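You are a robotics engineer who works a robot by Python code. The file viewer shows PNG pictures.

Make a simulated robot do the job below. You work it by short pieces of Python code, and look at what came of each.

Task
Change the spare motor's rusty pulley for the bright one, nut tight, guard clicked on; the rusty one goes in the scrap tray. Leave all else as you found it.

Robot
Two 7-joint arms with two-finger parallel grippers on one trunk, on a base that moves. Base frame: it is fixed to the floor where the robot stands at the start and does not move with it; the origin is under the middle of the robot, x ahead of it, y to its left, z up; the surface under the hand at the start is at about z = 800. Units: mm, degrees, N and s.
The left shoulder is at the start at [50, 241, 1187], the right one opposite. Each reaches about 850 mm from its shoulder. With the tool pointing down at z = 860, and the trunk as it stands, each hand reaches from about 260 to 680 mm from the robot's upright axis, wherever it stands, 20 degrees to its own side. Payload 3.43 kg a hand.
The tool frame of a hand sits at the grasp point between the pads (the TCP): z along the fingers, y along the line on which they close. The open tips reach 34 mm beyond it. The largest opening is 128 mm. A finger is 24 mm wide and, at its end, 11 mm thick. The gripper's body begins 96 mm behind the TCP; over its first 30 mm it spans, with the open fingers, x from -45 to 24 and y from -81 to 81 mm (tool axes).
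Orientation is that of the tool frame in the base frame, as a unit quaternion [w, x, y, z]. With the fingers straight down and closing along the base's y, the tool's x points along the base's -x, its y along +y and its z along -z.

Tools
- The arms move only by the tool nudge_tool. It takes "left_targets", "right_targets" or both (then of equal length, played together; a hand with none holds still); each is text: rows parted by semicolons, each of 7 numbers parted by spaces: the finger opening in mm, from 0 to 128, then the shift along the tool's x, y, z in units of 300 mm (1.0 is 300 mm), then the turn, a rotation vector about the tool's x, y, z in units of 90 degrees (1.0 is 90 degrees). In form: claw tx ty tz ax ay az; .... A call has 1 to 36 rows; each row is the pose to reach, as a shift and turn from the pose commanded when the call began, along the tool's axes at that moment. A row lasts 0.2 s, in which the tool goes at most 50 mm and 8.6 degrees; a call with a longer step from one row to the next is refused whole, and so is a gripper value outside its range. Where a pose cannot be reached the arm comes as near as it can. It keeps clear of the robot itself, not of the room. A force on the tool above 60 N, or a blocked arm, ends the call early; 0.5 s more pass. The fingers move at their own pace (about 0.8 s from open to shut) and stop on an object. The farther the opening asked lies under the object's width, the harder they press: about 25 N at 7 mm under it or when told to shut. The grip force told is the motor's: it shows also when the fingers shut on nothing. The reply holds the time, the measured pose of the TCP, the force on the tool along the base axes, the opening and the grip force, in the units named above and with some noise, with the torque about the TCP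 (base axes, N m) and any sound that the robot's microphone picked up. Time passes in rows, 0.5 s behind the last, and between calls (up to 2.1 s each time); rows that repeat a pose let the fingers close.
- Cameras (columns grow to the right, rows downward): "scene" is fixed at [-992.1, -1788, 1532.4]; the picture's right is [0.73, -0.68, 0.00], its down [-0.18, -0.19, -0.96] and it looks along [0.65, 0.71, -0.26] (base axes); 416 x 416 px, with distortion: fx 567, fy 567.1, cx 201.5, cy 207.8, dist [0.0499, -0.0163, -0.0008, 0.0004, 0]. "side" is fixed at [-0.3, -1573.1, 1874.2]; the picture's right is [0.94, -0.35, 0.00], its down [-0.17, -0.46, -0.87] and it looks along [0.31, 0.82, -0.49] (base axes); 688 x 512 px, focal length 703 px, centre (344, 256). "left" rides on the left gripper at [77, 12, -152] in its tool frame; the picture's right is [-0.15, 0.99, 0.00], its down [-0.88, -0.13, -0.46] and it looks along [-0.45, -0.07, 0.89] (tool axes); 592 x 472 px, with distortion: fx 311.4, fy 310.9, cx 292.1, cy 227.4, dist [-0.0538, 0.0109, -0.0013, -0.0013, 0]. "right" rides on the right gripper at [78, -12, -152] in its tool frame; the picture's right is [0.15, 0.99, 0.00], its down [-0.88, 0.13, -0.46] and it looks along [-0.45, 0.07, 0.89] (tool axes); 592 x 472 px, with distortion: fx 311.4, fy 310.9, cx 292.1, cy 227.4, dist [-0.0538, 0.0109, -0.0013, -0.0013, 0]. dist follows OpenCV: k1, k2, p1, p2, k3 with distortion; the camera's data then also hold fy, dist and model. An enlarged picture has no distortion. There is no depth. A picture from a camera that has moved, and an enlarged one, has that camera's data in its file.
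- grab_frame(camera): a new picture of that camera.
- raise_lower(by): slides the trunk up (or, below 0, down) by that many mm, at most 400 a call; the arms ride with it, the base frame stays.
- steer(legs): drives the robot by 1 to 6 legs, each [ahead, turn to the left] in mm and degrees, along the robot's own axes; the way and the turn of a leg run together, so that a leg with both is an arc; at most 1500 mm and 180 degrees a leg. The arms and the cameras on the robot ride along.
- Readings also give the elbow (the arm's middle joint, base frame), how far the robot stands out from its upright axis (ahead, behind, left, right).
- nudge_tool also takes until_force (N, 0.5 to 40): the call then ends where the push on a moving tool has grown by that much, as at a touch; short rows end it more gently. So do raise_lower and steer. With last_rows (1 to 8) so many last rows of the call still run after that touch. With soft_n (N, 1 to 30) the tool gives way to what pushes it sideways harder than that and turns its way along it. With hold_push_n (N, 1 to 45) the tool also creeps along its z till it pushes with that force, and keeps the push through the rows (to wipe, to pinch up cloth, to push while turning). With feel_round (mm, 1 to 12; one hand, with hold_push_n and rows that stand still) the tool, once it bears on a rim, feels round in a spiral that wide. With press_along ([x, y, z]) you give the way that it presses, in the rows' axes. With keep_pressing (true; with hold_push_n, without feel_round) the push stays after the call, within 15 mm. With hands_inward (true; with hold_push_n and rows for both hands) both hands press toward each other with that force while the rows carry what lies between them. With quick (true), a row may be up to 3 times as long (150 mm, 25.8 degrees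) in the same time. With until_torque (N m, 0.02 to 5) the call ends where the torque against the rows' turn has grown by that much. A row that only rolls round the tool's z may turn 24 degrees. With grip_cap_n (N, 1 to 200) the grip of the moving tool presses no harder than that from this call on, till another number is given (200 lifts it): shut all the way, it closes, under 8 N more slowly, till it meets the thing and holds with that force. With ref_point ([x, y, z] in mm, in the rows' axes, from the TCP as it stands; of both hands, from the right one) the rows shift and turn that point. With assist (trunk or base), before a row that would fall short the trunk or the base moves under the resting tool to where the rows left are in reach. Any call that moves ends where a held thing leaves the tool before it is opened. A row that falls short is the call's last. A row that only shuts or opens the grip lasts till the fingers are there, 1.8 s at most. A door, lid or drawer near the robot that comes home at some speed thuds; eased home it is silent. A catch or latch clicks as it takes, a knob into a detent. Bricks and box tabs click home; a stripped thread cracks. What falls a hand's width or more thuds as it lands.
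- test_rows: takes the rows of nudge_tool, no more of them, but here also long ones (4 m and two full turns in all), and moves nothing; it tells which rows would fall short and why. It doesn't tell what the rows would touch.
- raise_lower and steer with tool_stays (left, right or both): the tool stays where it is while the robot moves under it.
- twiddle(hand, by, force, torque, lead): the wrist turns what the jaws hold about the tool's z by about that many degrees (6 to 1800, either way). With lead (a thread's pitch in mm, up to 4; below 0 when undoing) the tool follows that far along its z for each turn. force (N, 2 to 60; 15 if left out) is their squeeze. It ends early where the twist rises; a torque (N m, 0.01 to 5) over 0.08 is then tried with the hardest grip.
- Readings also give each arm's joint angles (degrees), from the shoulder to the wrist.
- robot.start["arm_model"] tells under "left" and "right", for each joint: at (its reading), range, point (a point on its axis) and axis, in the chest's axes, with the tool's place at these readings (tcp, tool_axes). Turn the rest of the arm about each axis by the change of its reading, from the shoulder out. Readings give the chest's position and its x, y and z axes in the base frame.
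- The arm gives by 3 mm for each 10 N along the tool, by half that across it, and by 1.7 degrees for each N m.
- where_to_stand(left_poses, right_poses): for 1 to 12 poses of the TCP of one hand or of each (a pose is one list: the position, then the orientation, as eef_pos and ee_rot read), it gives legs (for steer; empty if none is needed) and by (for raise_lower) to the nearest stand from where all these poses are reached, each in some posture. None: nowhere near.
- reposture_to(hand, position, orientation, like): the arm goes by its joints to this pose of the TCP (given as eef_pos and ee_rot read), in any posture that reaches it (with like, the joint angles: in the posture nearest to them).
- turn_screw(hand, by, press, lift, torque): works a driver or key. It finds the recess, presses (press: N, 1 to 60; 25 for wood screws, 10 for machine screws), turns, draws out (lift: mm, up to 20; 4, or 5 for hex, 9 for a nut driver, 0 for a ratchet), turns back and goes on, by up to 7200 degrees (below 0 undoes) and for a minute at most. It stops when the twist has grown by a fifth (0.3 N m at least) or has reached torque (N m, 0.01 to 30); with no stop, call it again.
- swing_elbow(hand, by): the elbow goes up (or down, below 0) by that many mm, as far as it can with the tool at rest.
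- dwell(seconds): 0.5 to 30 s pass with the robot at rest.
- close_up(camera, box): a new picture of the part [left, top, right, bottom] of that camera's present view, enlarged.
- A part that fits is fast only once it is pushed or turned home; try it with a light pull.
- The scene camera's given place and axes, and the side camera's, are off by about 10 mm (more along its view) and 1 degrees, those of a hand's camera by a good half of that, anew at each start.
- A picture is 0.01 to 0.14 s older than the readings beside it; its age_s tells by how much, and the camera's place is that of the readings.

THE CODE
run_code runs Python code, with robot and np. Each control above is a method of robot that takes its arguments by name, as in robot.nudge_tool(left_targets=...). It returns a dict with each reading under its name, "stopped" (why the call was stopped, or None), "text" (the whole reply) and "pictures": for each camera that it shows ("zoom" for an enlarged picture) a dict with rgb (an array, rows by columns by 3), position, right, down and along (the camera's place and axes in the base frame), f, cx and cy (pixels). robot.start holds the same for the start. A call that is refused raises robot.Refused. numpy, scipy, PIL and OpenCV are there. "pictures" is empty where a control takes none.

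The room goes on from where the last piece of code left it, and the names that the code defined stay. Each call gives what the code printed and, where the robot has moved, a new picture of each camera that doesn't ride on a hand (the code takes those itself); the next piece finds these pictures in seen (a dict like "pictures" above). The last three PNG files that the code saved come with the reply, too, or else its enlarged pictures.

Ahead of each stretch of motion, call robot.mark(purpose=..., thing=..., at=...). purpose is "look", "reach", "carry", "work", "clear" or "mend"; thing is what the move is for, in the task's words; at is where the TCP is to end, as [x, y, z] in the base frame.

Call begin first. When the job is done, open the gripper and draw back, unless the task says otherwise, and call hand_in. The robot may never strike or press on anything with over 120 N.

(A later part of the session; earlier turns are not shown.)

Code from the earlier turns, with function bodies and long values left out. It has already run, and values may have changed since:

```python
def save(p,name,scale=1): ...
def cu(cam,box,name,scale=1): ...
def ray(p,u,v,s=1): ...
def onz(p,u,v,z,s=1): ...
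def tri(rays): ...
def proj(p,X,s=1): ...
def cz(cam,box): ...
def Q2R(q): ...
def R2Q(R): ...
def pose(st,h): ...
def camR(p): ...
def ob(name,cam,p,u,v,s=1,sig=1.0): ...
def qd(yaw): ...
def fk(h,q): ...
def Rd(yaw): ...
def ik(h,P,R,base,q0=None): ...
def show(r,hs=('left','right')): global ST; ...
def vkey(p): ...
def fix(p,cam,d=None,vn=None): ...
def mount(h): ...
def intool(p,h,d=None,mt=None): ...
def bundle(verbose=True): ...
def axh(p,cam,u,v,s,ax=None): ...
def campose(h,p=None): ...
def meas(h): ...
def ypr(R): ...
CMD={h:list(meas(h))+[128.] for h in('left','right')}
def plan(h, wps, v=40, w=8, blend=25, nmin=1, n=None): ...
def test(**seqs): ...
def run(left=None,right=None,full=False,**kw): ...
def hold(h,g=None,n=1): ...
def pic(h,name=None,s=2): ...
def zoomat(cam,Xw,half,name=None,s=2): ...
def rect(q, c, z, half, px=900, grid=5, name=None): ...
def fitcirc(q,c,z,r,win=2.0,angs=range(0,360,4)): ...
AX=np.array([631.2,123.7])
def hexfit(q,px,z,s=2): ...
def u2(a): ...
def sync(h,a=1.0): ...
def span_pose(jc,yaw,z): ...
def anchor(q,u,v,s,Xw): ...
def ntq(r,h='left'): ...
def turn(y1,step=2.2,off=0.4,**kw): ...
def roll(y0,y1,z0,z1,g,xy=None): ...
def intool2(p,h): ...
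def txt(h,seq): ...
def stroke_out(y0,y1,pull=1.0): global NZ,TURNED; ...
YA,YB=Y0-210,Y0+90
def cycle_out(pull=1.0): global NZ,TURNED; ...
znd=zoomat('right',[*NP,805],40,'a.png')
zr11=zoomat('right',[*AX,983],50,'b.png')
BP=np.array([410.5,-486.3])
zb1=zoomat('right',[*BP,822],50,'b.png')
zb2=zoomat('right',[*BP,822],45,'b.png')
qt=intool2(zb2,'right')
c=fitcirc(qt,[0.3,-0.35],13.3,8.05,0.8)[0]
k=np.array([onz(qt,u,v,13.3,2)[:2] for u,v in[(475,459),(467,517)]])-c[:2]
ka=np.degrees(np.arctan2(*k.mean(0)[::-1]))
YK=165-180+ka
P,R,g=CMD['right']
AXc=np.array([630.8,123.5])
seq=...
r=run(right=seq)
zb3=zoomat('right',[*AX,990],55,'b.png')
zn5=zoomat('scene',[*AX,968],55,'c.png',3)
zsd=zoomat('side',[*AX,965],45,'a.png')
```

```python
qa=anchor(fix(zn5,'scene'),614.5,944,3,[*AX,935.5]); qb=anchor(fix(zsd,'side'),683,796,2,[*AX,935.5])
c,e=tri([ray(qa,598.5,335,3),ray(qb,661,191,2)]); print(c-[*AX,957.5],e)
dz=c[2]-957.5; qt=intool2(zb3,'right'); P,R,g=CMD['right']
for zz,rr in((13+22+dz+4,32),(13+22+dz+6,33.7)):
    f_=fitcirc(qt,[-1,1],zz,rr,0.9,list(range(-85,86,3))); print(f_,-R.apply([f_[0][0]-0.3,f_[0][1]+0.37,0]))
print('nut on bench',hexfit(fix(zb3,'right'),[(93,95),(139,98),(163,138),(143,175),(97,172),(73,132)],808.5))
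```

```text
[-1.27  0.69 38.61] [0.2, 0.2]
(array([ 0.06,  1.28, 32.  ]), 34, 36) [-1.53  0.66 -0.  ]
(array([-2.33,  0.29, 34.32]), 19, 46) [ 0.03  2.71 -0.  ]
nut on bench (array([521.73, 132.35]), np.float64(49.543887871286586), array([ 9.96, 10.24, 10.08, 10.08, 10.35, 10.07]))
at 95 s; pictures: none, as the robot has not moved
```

```python
P,R,g=CMD['right']; CMD['right'][0]=np.array([*(AXc+[-1.38,0.68]),1011.0-1.4]); Z0=CMD['right'][0][2]; print('seat expected',Z0-38.6)
r=run(right=[(np.array([*AXc,Z0-d]),R,0) for d in (5,10,15,19,23,27,31,35,37.5,39,40.5,42)],until_force=8)
zb3=zoomat('right',[*AX,957],45,'b.png'); zn5=zoomat('scene',[*AX,968],55,'c.png',3); zsd=zoomat('side',[*AX,965],45,'a.png')
```

```text
seat expected 971.0
t 97.9 stopped: None base [234.4, 2.2, -0.1] chest [236.0, -0.5, 1180.6]
  right [630.9 123.7 972.2] ypr [-104.54   -0.16   -0.02] F [-0.7, 2.2, 1.8] T [-0.04, 0.03, 0.05] w 53.5 gf 25.5 q [94.6, -9.1, -90.1, 76.7, -85.4, 90.3, 10.1]
   right joints allow a turn about the tool's z of : [160.0, -180.0]
   right meas-cmd [0.98 0.04 4.61] [-0.03 -0.06  0.33]
at 98 s; pictures: scene, side, b.png, c.png, a.png
```

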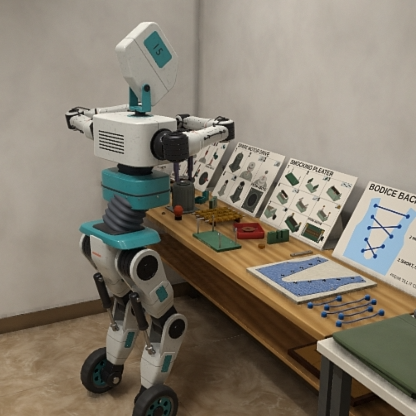

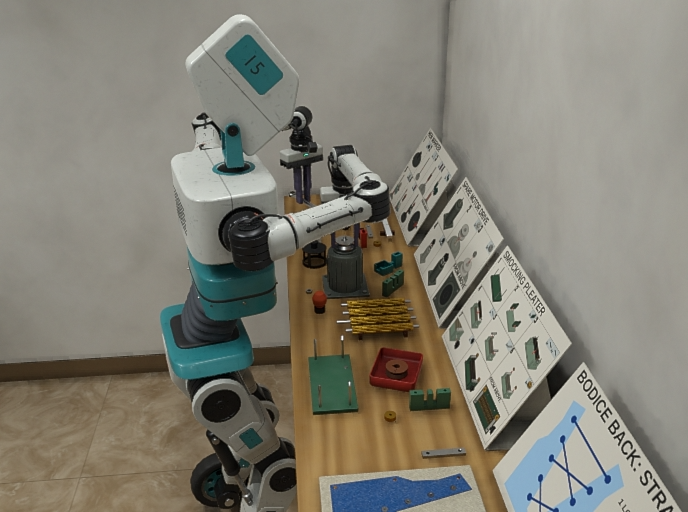

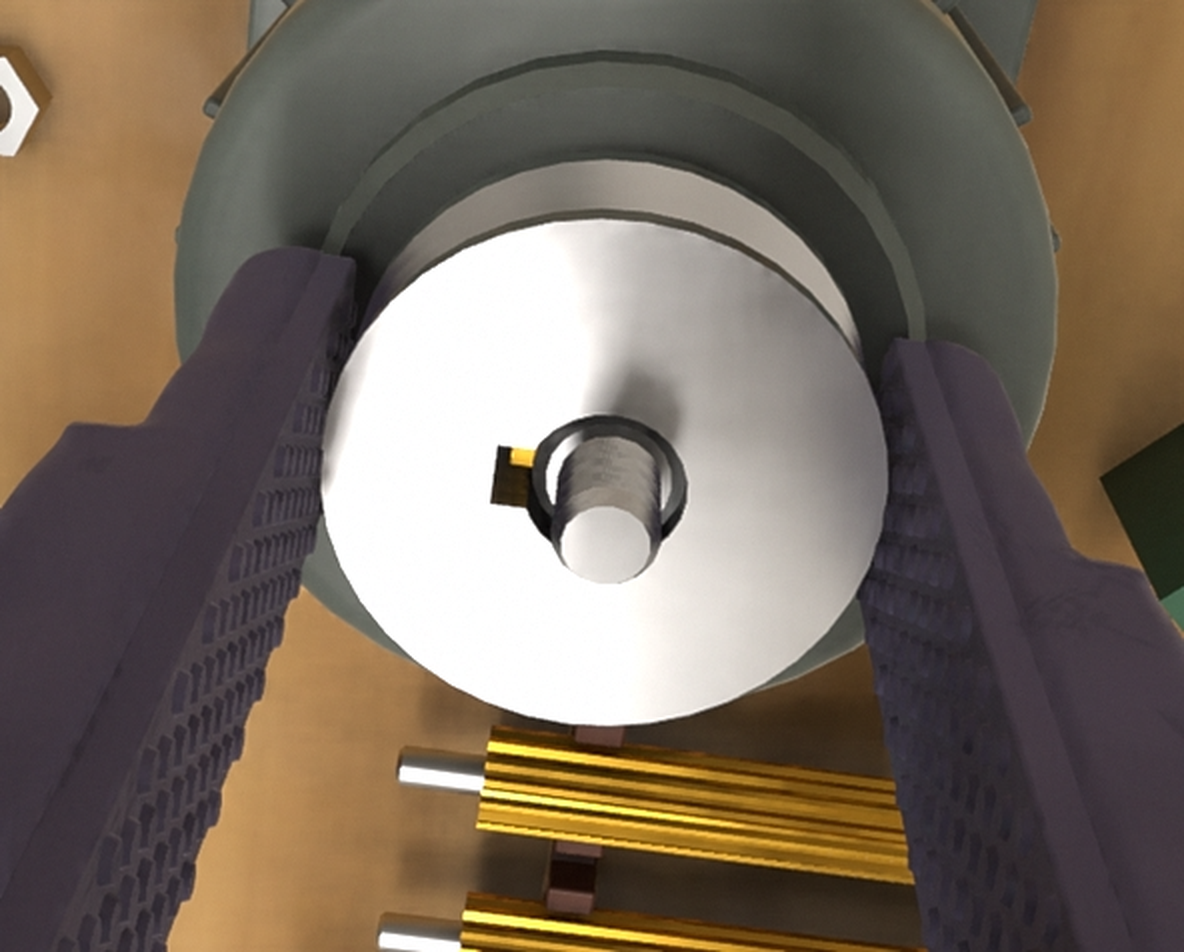

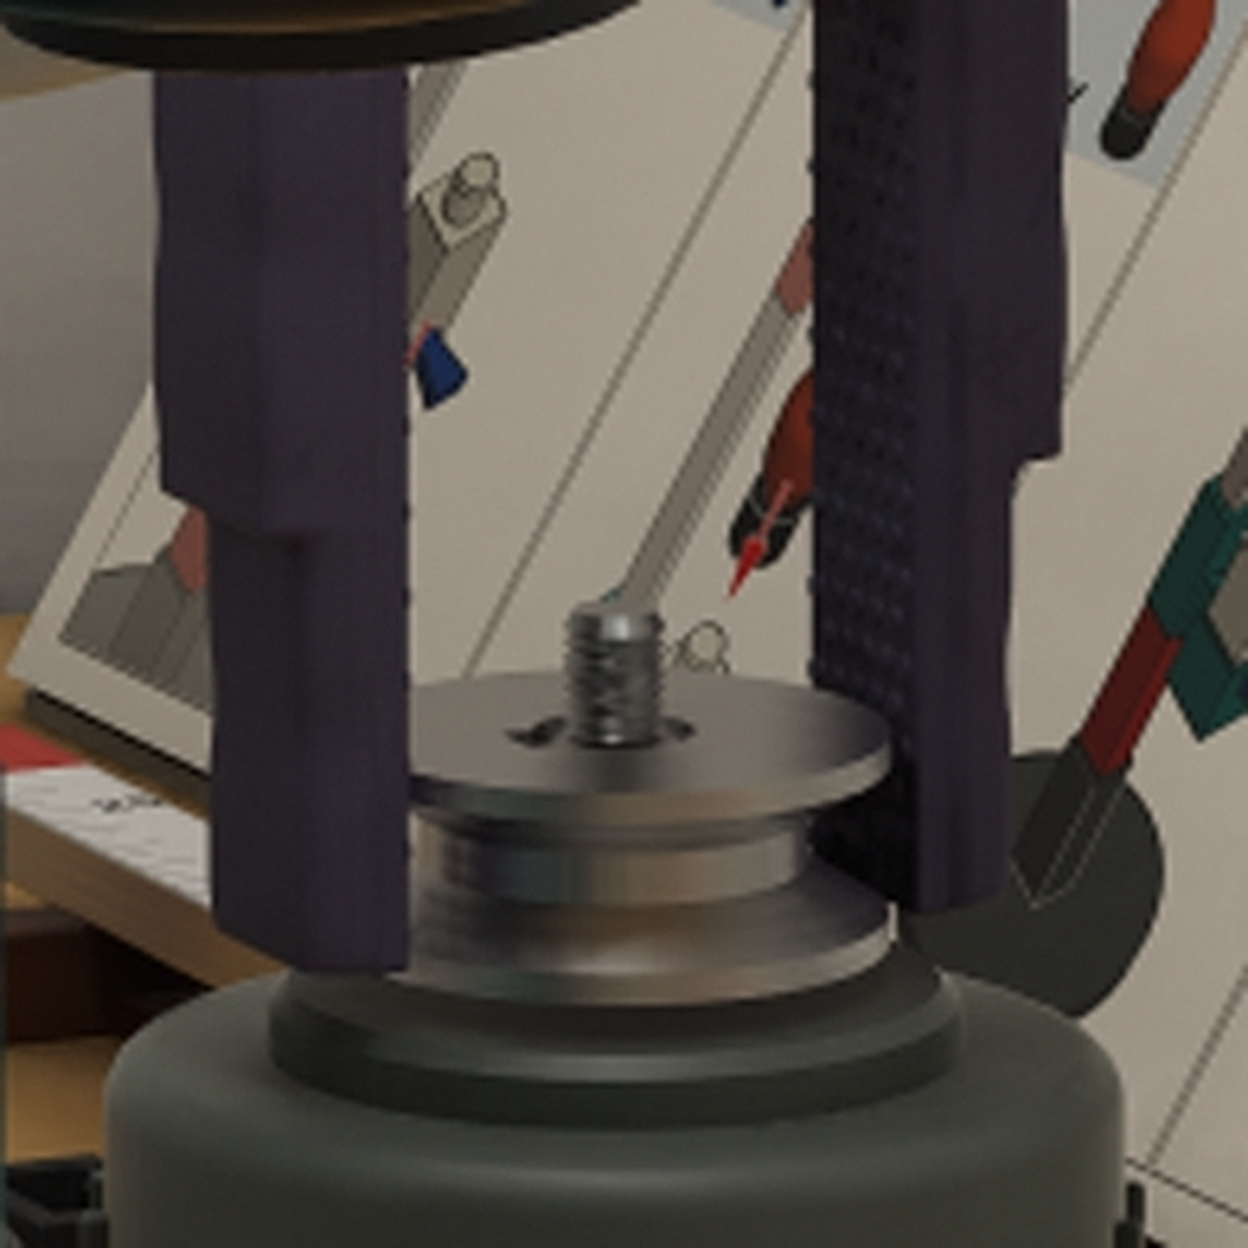

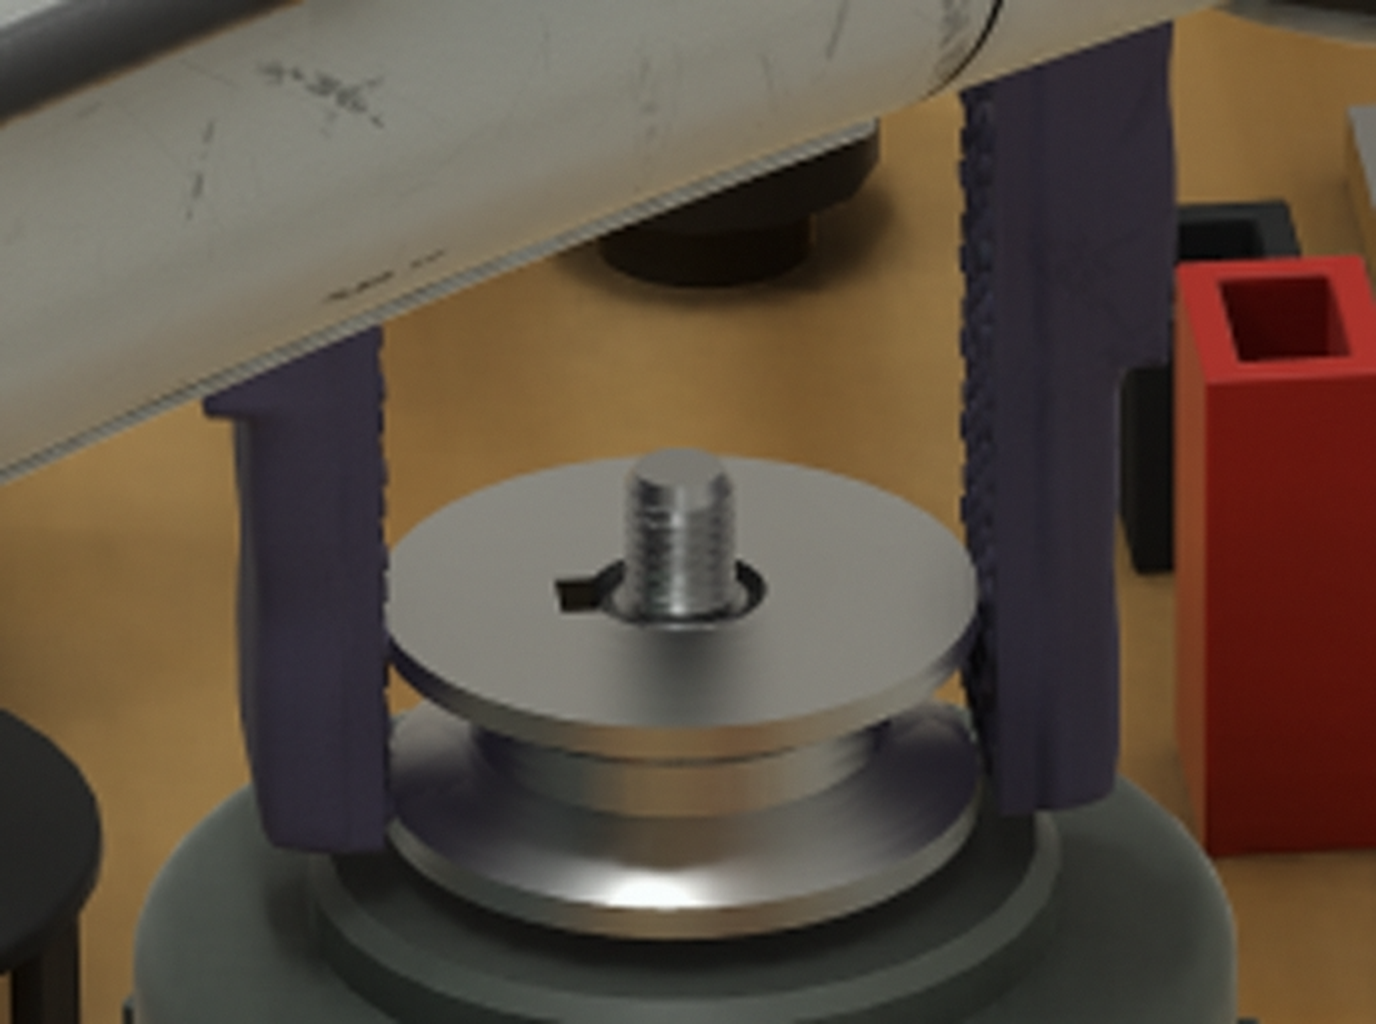

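```python
P,R,g=CMD['right']
robot.mark(purpose='work',thing='bright pulley',at=list(P))
r=run(right=[(P-[0,0,1.5],R,0)])
robot.mark(purpose='clear',thing='bright pulley',at=[*AXc,1020])
r=run(right=[(P+[0,0,2.5],R,0),(P+[0,0,2.5],R,68)])
zb4=zoomat('right',[*AX,957],45,'b.png'); zn5=zoomat('scene',[*AX,968],55,'c.png',3); zsd=zoomat('side',[*AX,965],45,'a.png')
print(fitcirc(intool2(zb4,'right'),[0,0],13,27,1.5))
```

```text
t 98.2 stopped: None base [234.4, 2.2, -0.1] chest [236.0, -0.4, 1180.6]
  right [630.8 123.7 972.2] ypr [-104.54   -0.16   -0.02] F [0.6, 3.4, 5.4] T [-0.04, 0.04, -0.03] w 53.5 gf 24.3 q [94.6, -9.1, -90.1, 76.8, -85.5, 90.3, 10.2]
   right joints allow a turn about the tool's z of : [160.0, -180.0]
   right meas-cmd [0.86 0.05 6.1 ] [-0.03 -0.1   0.32]
t 99.1 stopped: None base [234.4, 2.2, -0.1] chest [236.2, -0.6, 1180.5]
  right [630.7 122.4 971.9] ypr [-104.54   -0.16   -0.02] F [0.0, 0.2, 0.0] T [0.03, 0.0, -0.05] w 67.7 gf 0.1 q [94.6, -8.9, -90.1, 77.1, -85.5, 90.3, 10.4]
   right joints allow a turn about the tool's z of : [160.0, -180.0]
   right meas-cmd [ 0.01 -1.    2.  ] [-0.07 -0.14  0.27]
(array([ 1.52, -0.12, 26.98]), 88, 90)
at 99 s; pictures: scene, side, b.png, c.png, a.png
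```

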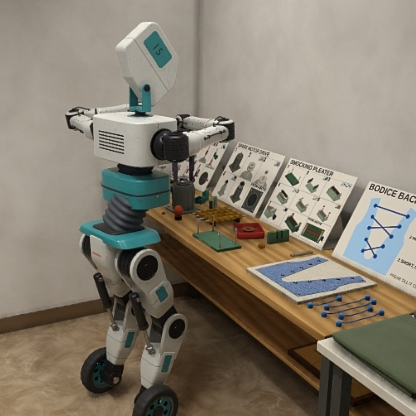

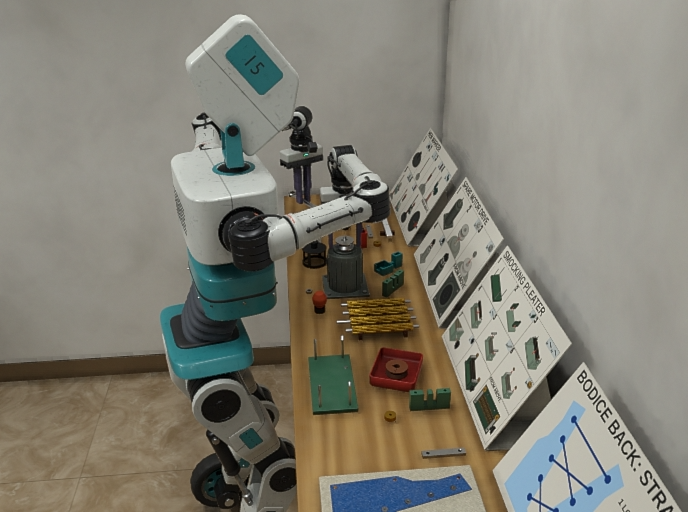

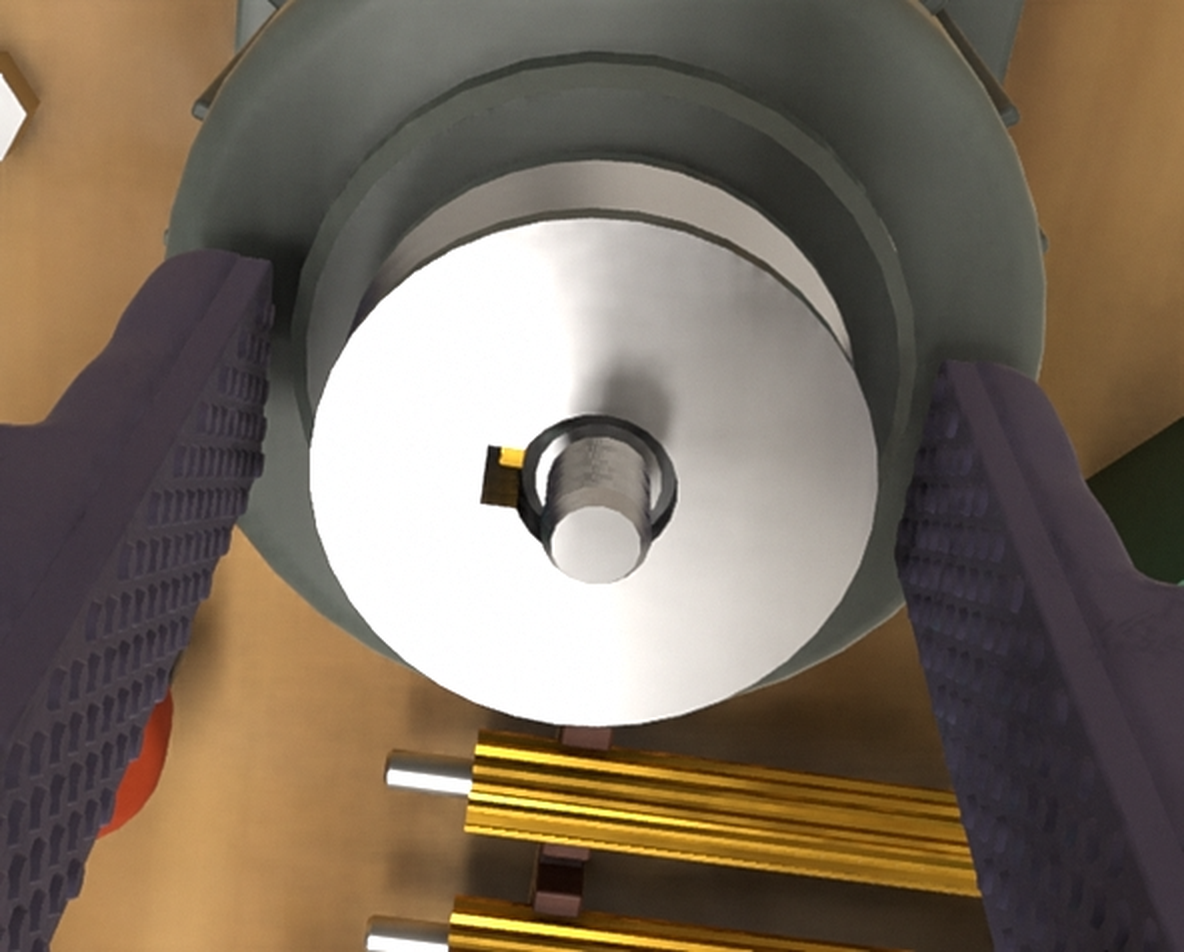

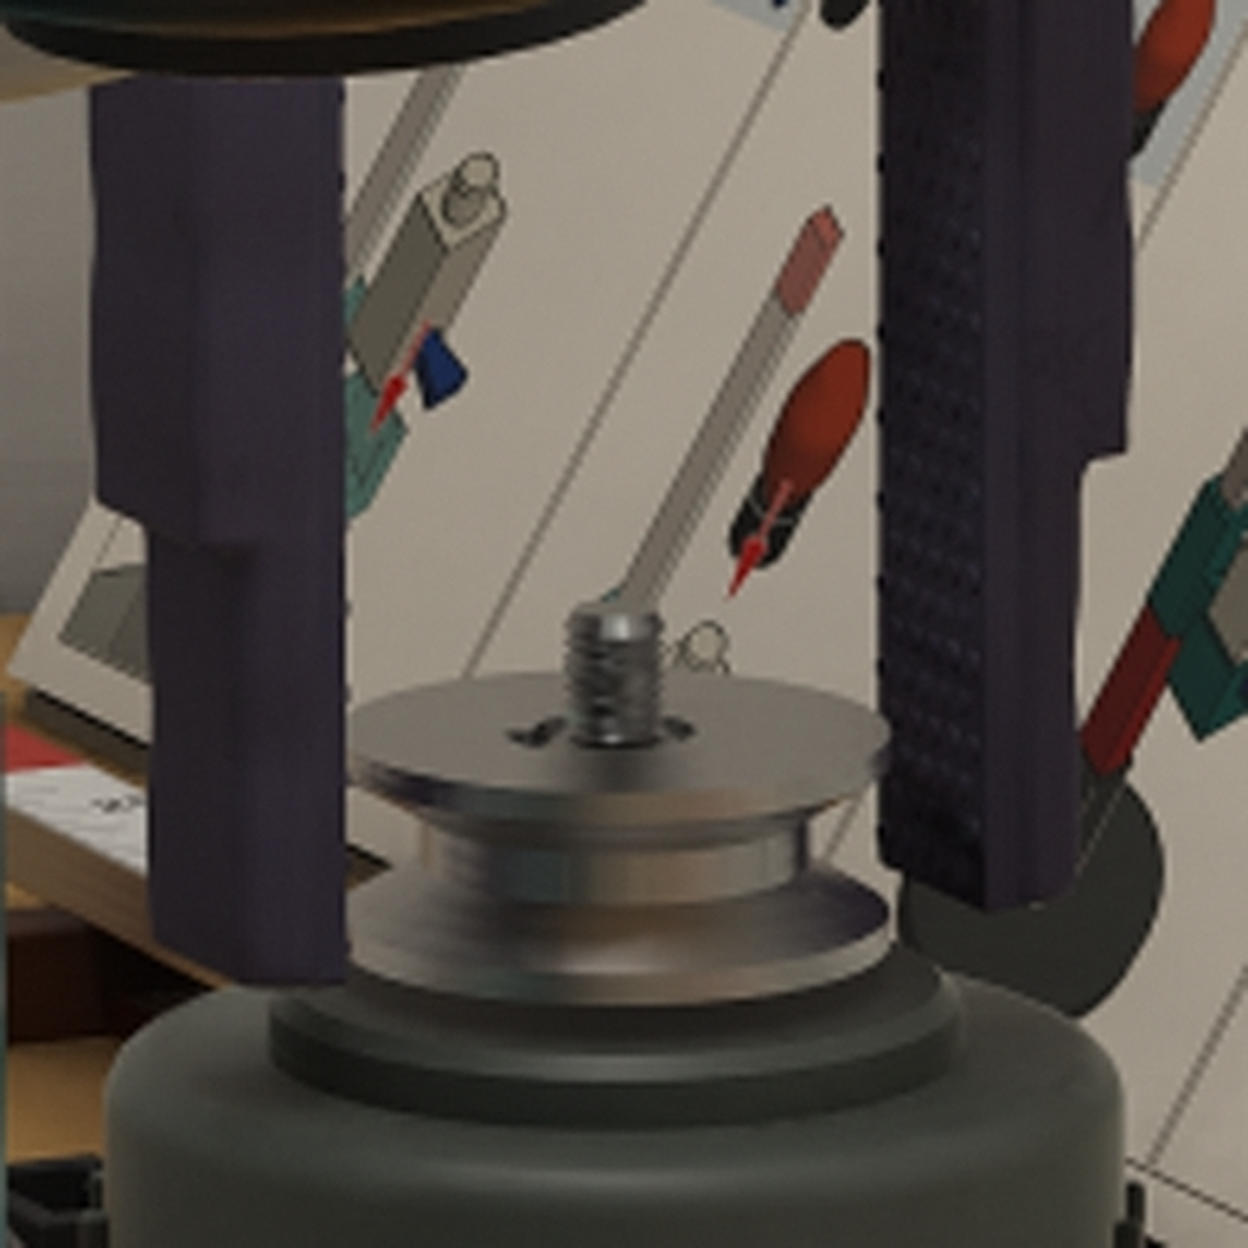

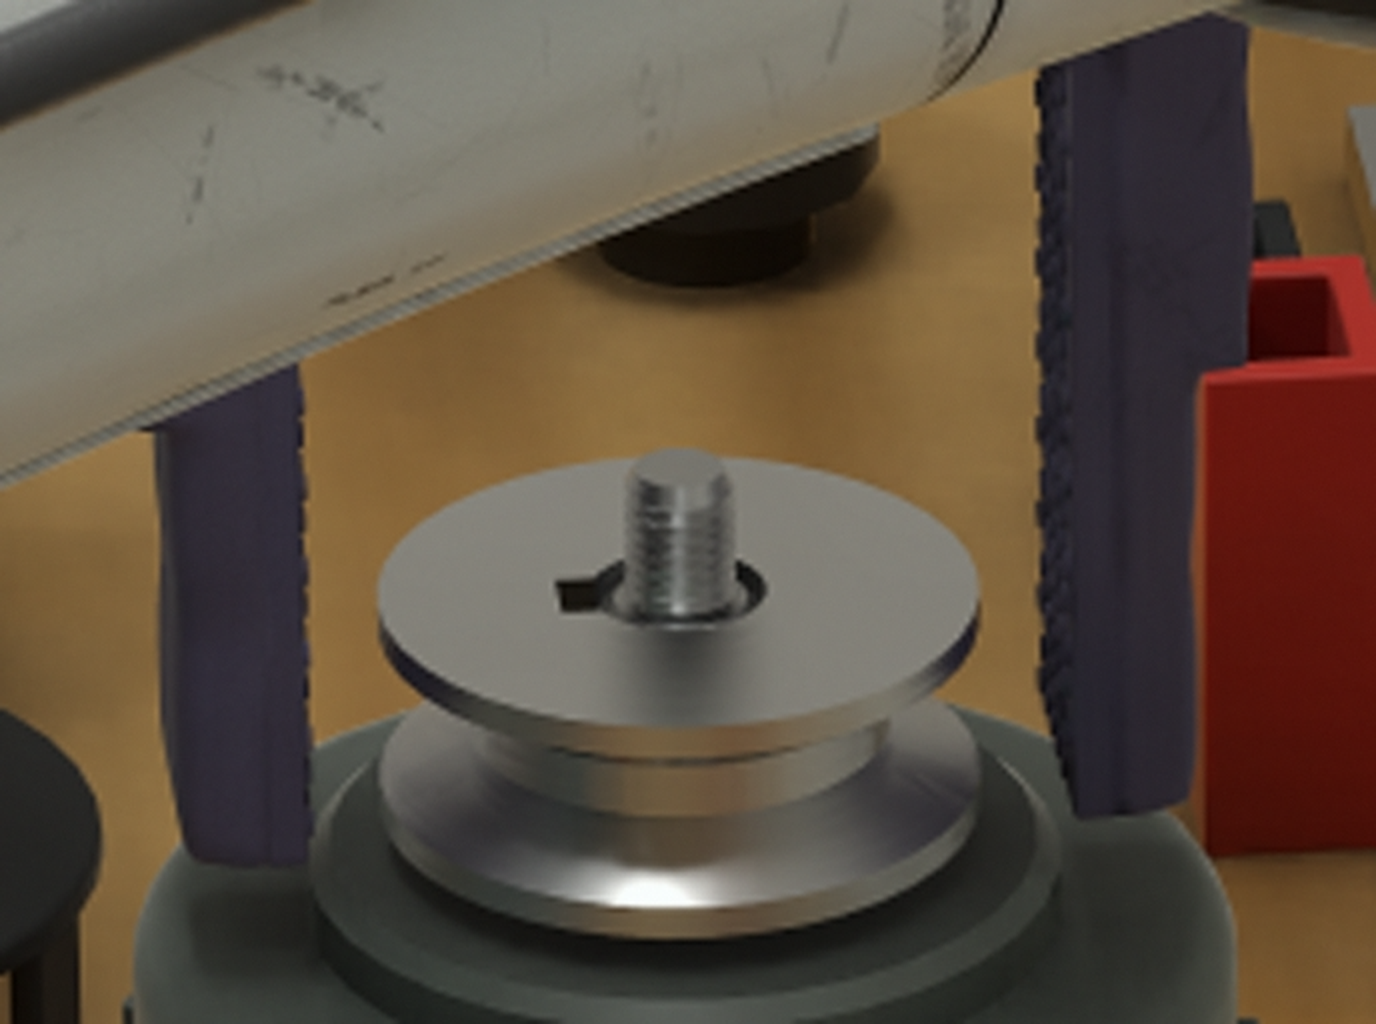

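```python
P,R,g=CMD['right']; CMD['right'][0]=np.array([*AXc,971.3])-R.apply([1.2,0.2,0]); CMD['right'][1]=Rd(YK+0.25); P=CMD['right'][0]
NPm=np.array([521.3,131.8])
seq=plan('right',[(P+[0,0,52],YK+1,68),([535,131,1018],-35,50),([*NPm,950],-10.2,38),([*NPm,848],-10.2,30)],v=35,blend=16)
test(right=seq)
robot.mark(purpose='reach',thing='nut',at=[*NPm,836])
r=run(right=seq)
znd2=zoomat('right',[*NPm,805],40,'a.png'); zn5=zoomat('scene',[*AX,962],50,'c.png',3)
for z_ in (38,39,40): print(fitcirc(intool2(znd2,'right'),[0,0],z_,5.1,2.2))
print('ref',fitcirc(intool2(znd,'right'),[0,0],27,5.1,1.5))
```

```text
every row is in reach
t 103.2 stopped: None base [234.4, 2.2, -0.1] chest [236.2, -0.6, 1180.5]
  right [521.1 132.1 849.2] ypr [-10.21  -0.34  -0.03] F [-0.7, -0.3, 0.6] T [0.0, 0.05, -0.02] w 29.9 gf 0.1 q [82.3, -12.6, -101.4, 91.8, -98.2, 80.8, -64.2]
   right joints allow a turn about the tool's z of : [240.0, -100.0]
   right meas-cmd [1.07 0.75 1.6 ] [-0.1  -0.33  0.02]
(array([0.76, 0.27, 5.58]), 22, 89)
(array([ 0.7 , -0.45,  6.34]), 30, 89)
(array([ 0.31, -0.19,  6.21]), 23, 90)
ref (array([ 0.33, -0.29,  5.29]), 90, 90)
at 103 s; pictures: scene, side, a.png, c.png
```

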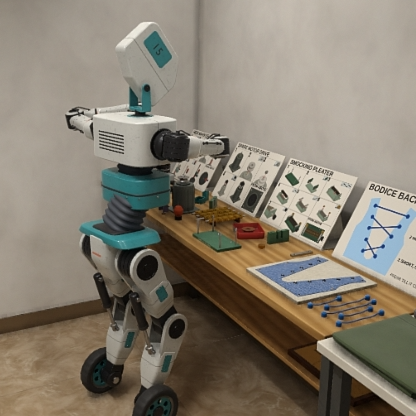

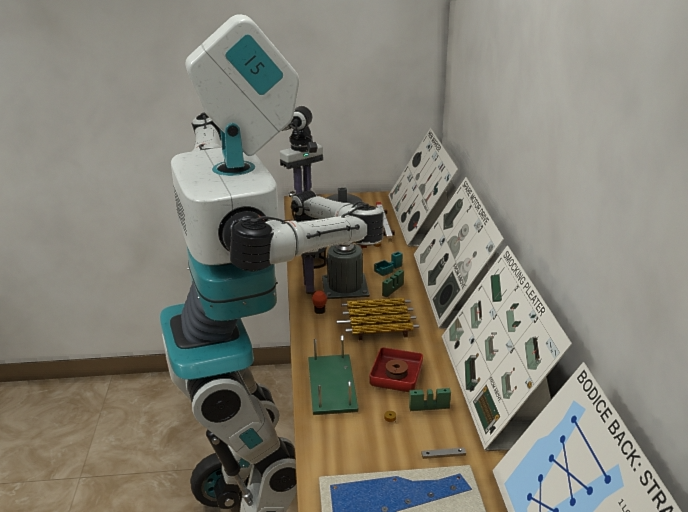

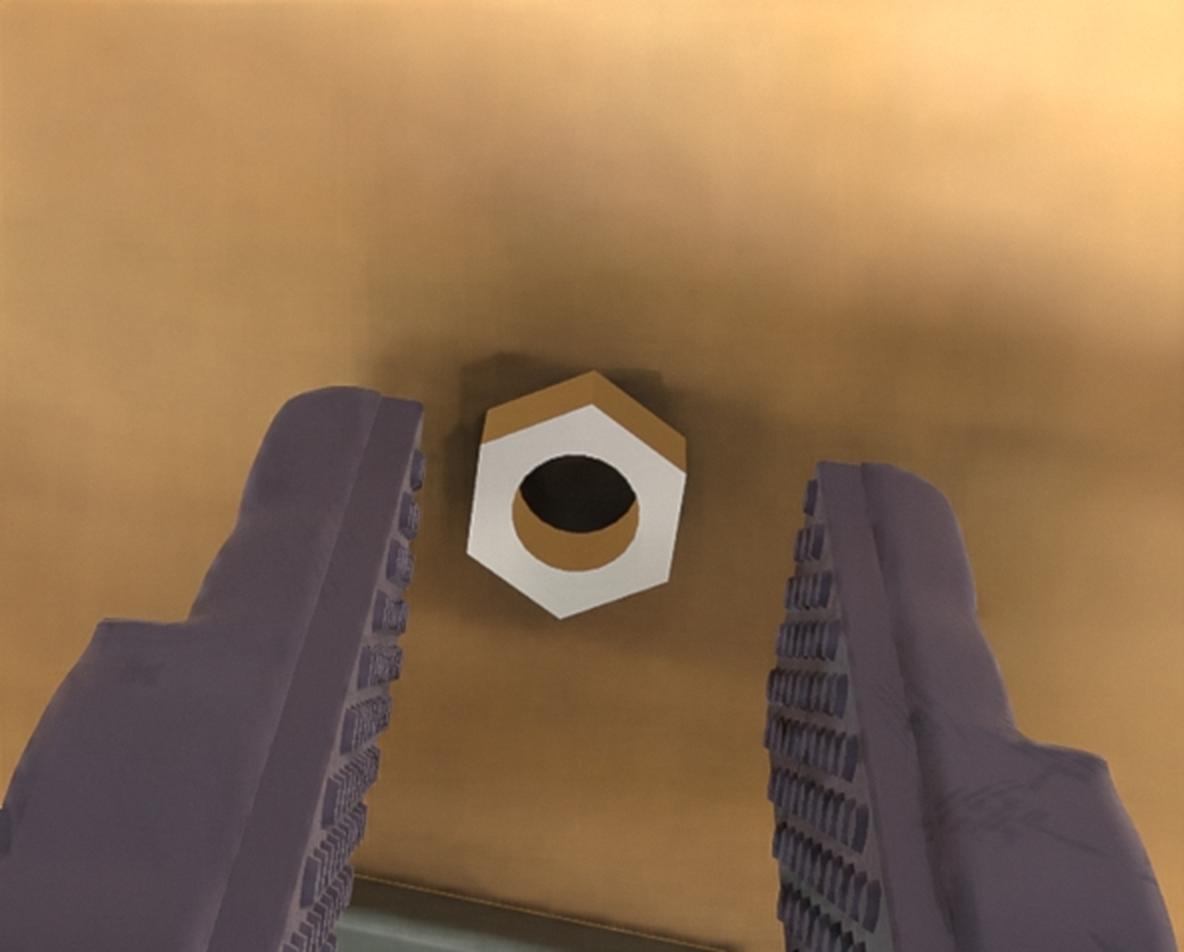

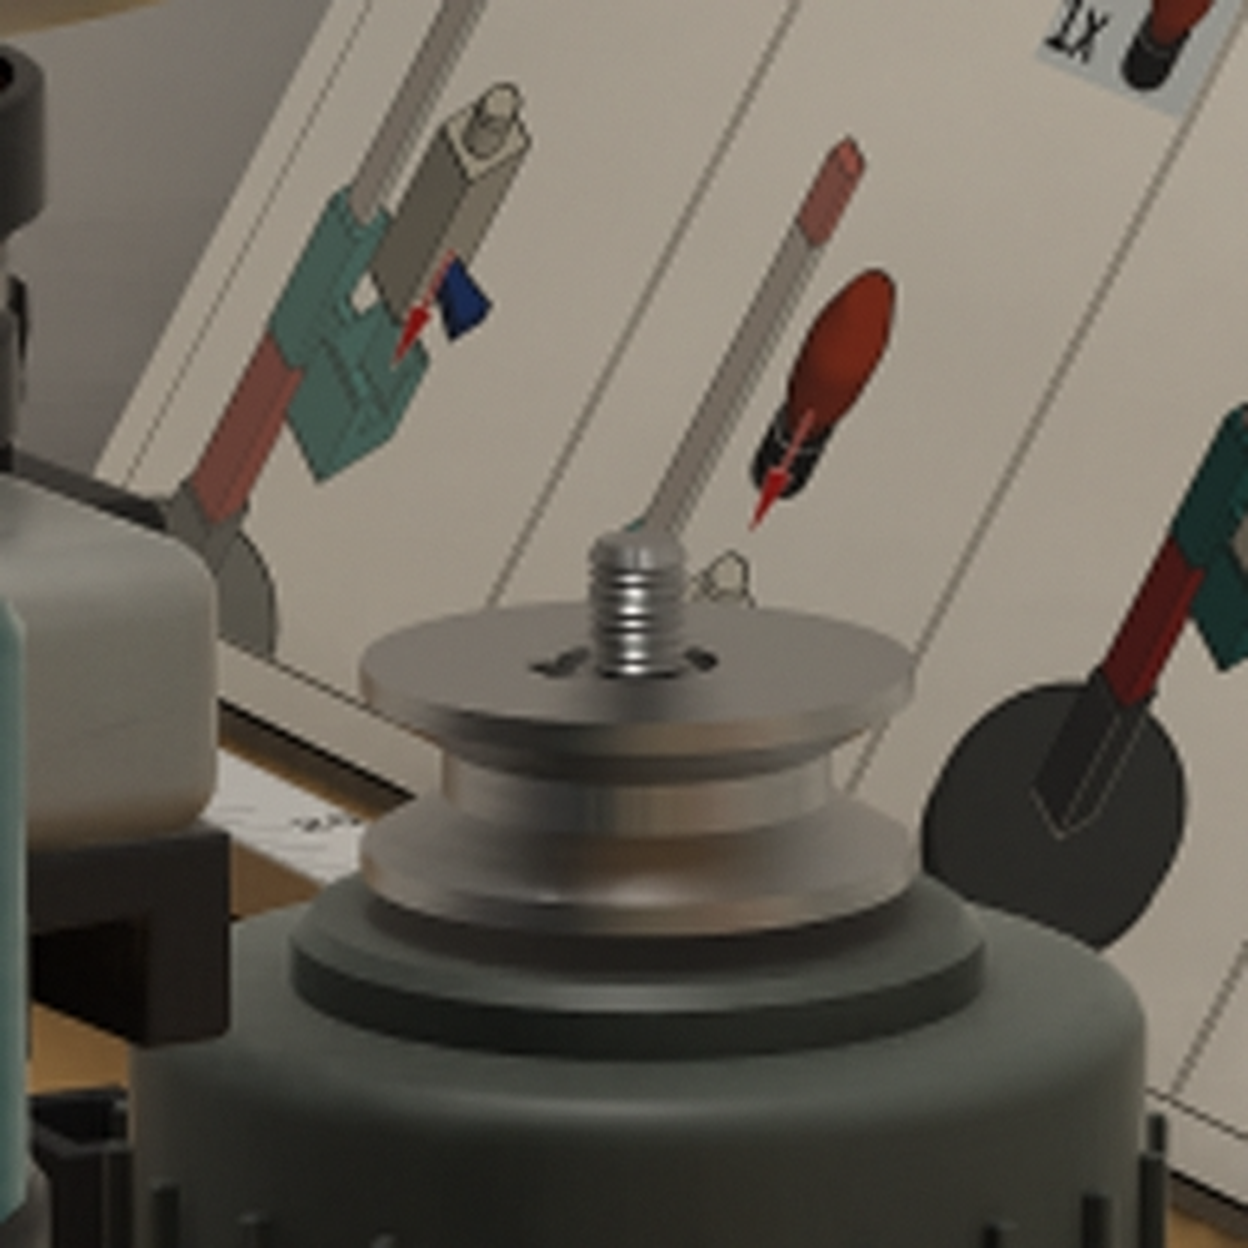

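```python
c,a,rr=hexfit(intool2(znd2,'right'),[(481,444),(592,404),(686,474),(668,581),(560,619),(466,552)],40.2); print(c,a,rr)
print(hexfit(intool2(znd,'right'),[(479,444),(590,405),(684,475),(665,580),(556,617),(463,551)],27))
P,R,g=CMD['right']; o=c-[0.3,-0.3]
r=run(right=[(P+R.apply([*o,d]),R,g_) for d,g_ in((7,28),(11,26),(12.6,25))]+[(P+R.apply([*o,12.6]),R,10)])
znd3=zoomat('right',[*NPm,805],40,'a.png'); f_=fitcirc(intool2(znd3,'right'),[0,-0.3],27.5,5.29,1.2); print(f_)
if 15.5<r['right_gripper_width']<17.5:
    P,R,g=CMD['right']
    robot.mark(purpose='carry',thing='nut onto the shaft',at=[*AXc,998])
    r=run(right=plan('right',[(P+[0,0,114],5,10),([535,131,1020],22,10),([*AXc,1026],YB-2,10),([*AXc,1011],YB,10)],v=35,blend=14))
    zb5=zoomat('right',[*AX,975],40,'b.png'); zn5=zoomat('scene',[*AX,962],50,'c.png',3); zsd=zoomat('side',[*AX,965],45,'a.png')
```

```text
[ 1.63 -2.65] 0.20404179267595934 [9.89 9.82 9.88 9.92 9.88 9.93]
(array([ 0.33, -0.24]), np.float64(0.46737740166246483), array([9.88, 9.84, 9.87, 9.92, 9.88, 9.91]))
t 104.6 stopped: None base [234.4, 2.2, -0.1] chest [236.2, -0.6, 1180.5]
  right [521.4 131.9 837.9] ypr [-10.44  -0.24   0.09] F [0.2, -1.2, 0.0] T [0.0, -0.02, 0.0] w 16.5 gf 17.8 q [81.1, -12.3, -102.8, 91.9, -99.4, 79.5, -63.7]
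   right joints allow a turn about the tool's z of : [250.0, -100.0]
   right meas-cmd [2.14 2.31 2.15] [ 0.04 -0.25 -0.21]
(array([-0.06, -0.25,  5.29]), 86, 90)
t 107.3 stopped: None base [234.4, 2.2, -0.1] chest [236.2, -0.7, 1180.6]
  right [ 631.3  123.4 1011.8] ypr [50.57 -0.25 -0.26] F [-0.1, 0.5, -0.2] T [0.02, 0.0, -0.02] w 16.6 gf 17.2 q [95.9, -9.8, -84.0, 75.2, -85.9, 96.6, -145.3]
   right joints allow a turn about the tool's z of : [320.0, -20.0]
   right meas-cmd [0.57 0.46 1.52] [-0.31 -0.21 -0.16]
at 107 s; pictures: scene, side, b.png, c.png, a.png
```

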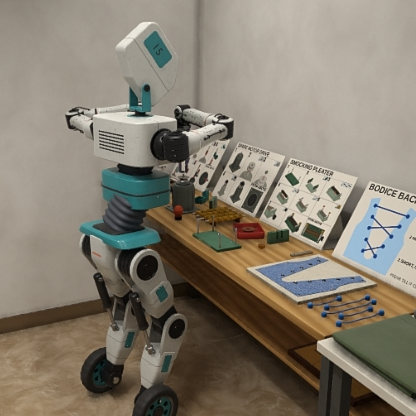

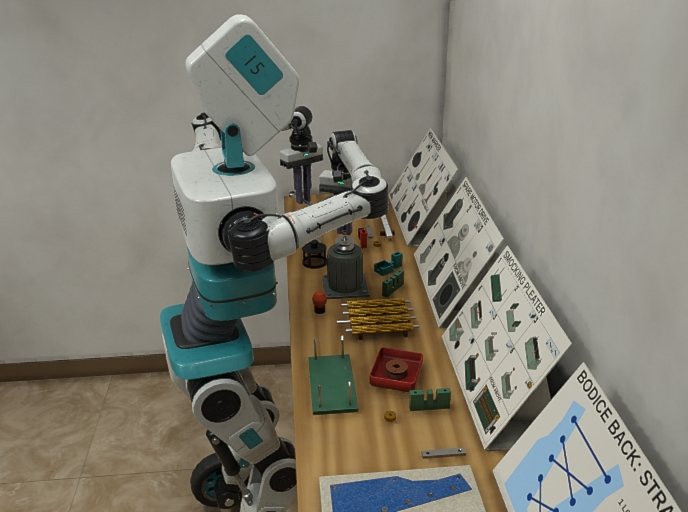

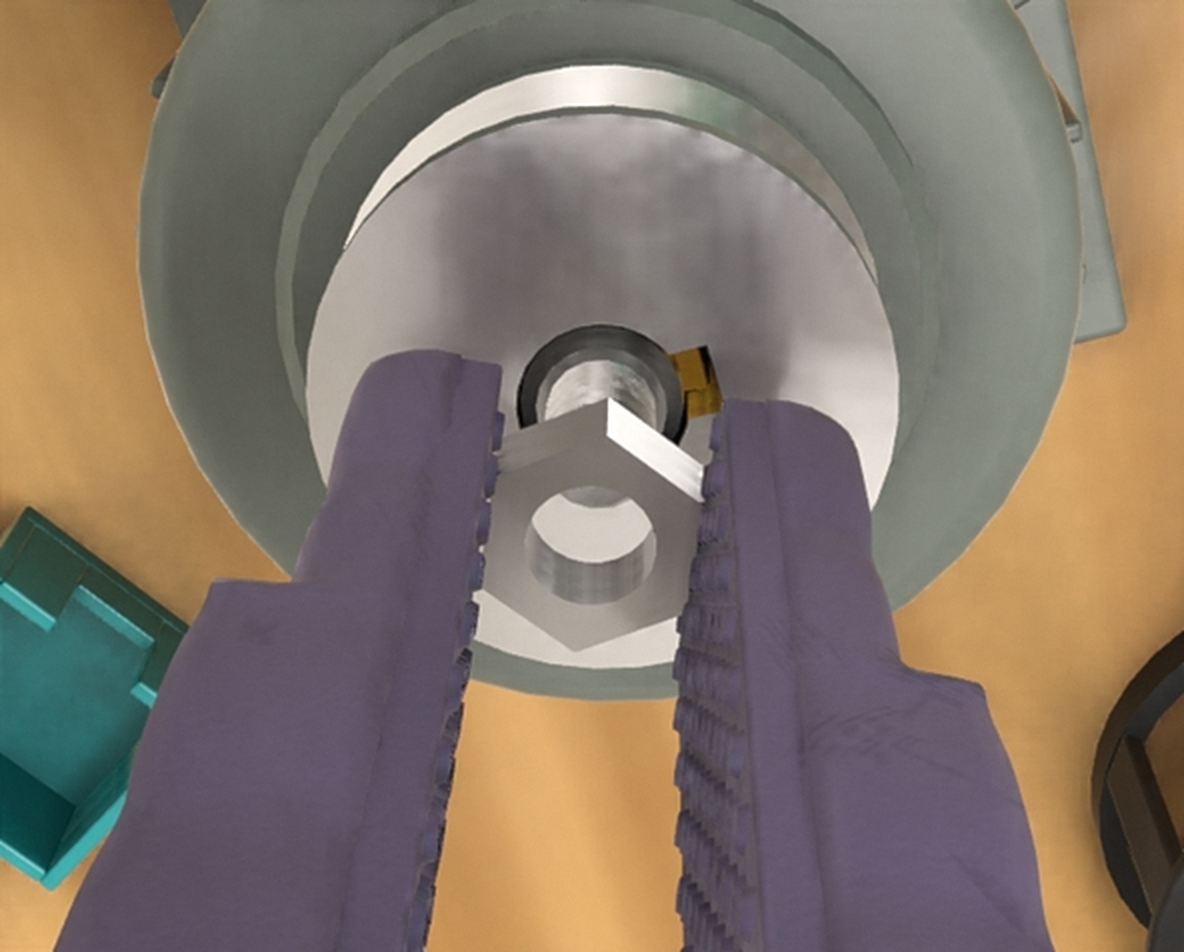

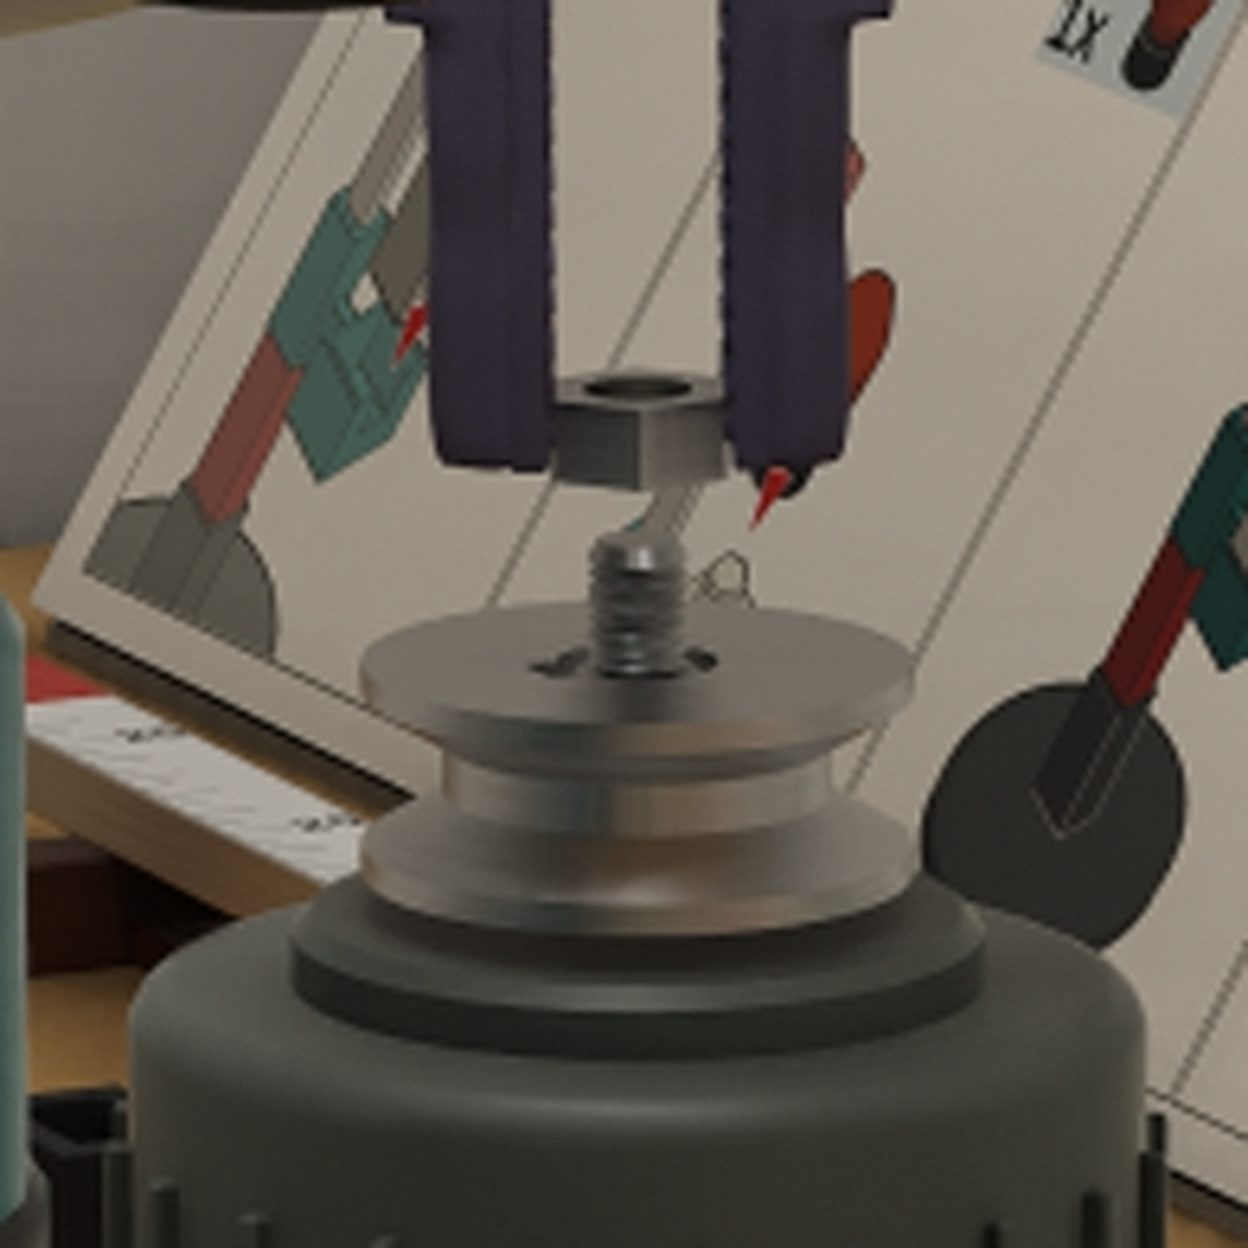

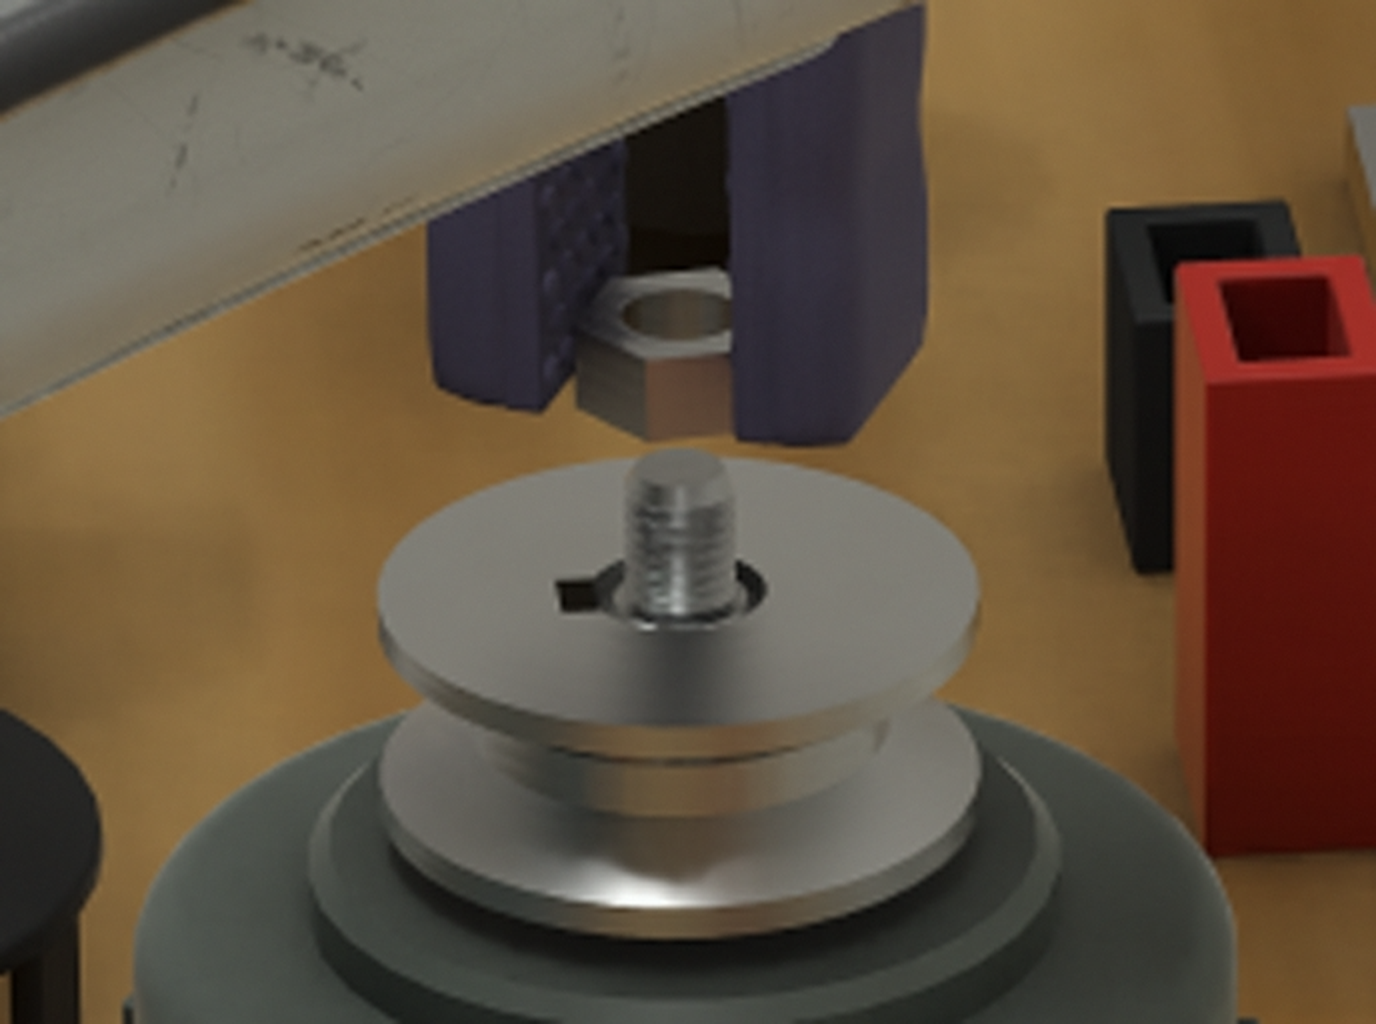

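```python
qa=anchor(fix(zn5,'scene'),637.5,664,3,[*AX,957.5]); qb=anchor(fix(zsd,'side'),680,589,2,[*AX,957.5])
c,e=tri([ray(qa,638.5,388,3),ray(qb,680,313,2)]); print(c-[*AX,957.5],e); H_=c[2]-957.5
qt=intool2(zb5,'right'); print('nut',fitcirc(qt,[0,-0.3],27.5,5.29,0.8),'pulley',fitcirc(qt,[0,0],27.5+H_,27,1.5),'bore',fitcirc(qt,[0.5,0],27.5+H_,7.85,0.9,range(-90,60,3)))
```

```text
[ 0.4   0.28 27.37] [0.0, 0.0]
nut (array([-0.09, -0.24,  5.32]), 80, 90) pulley (array([ 1.29,  0.05, 27.13]), 62, 87) bore (array([ 1.38, -0.04,  7.83]), 45, 50)
at 107 s; pictures: none, as the robot has not moved
```

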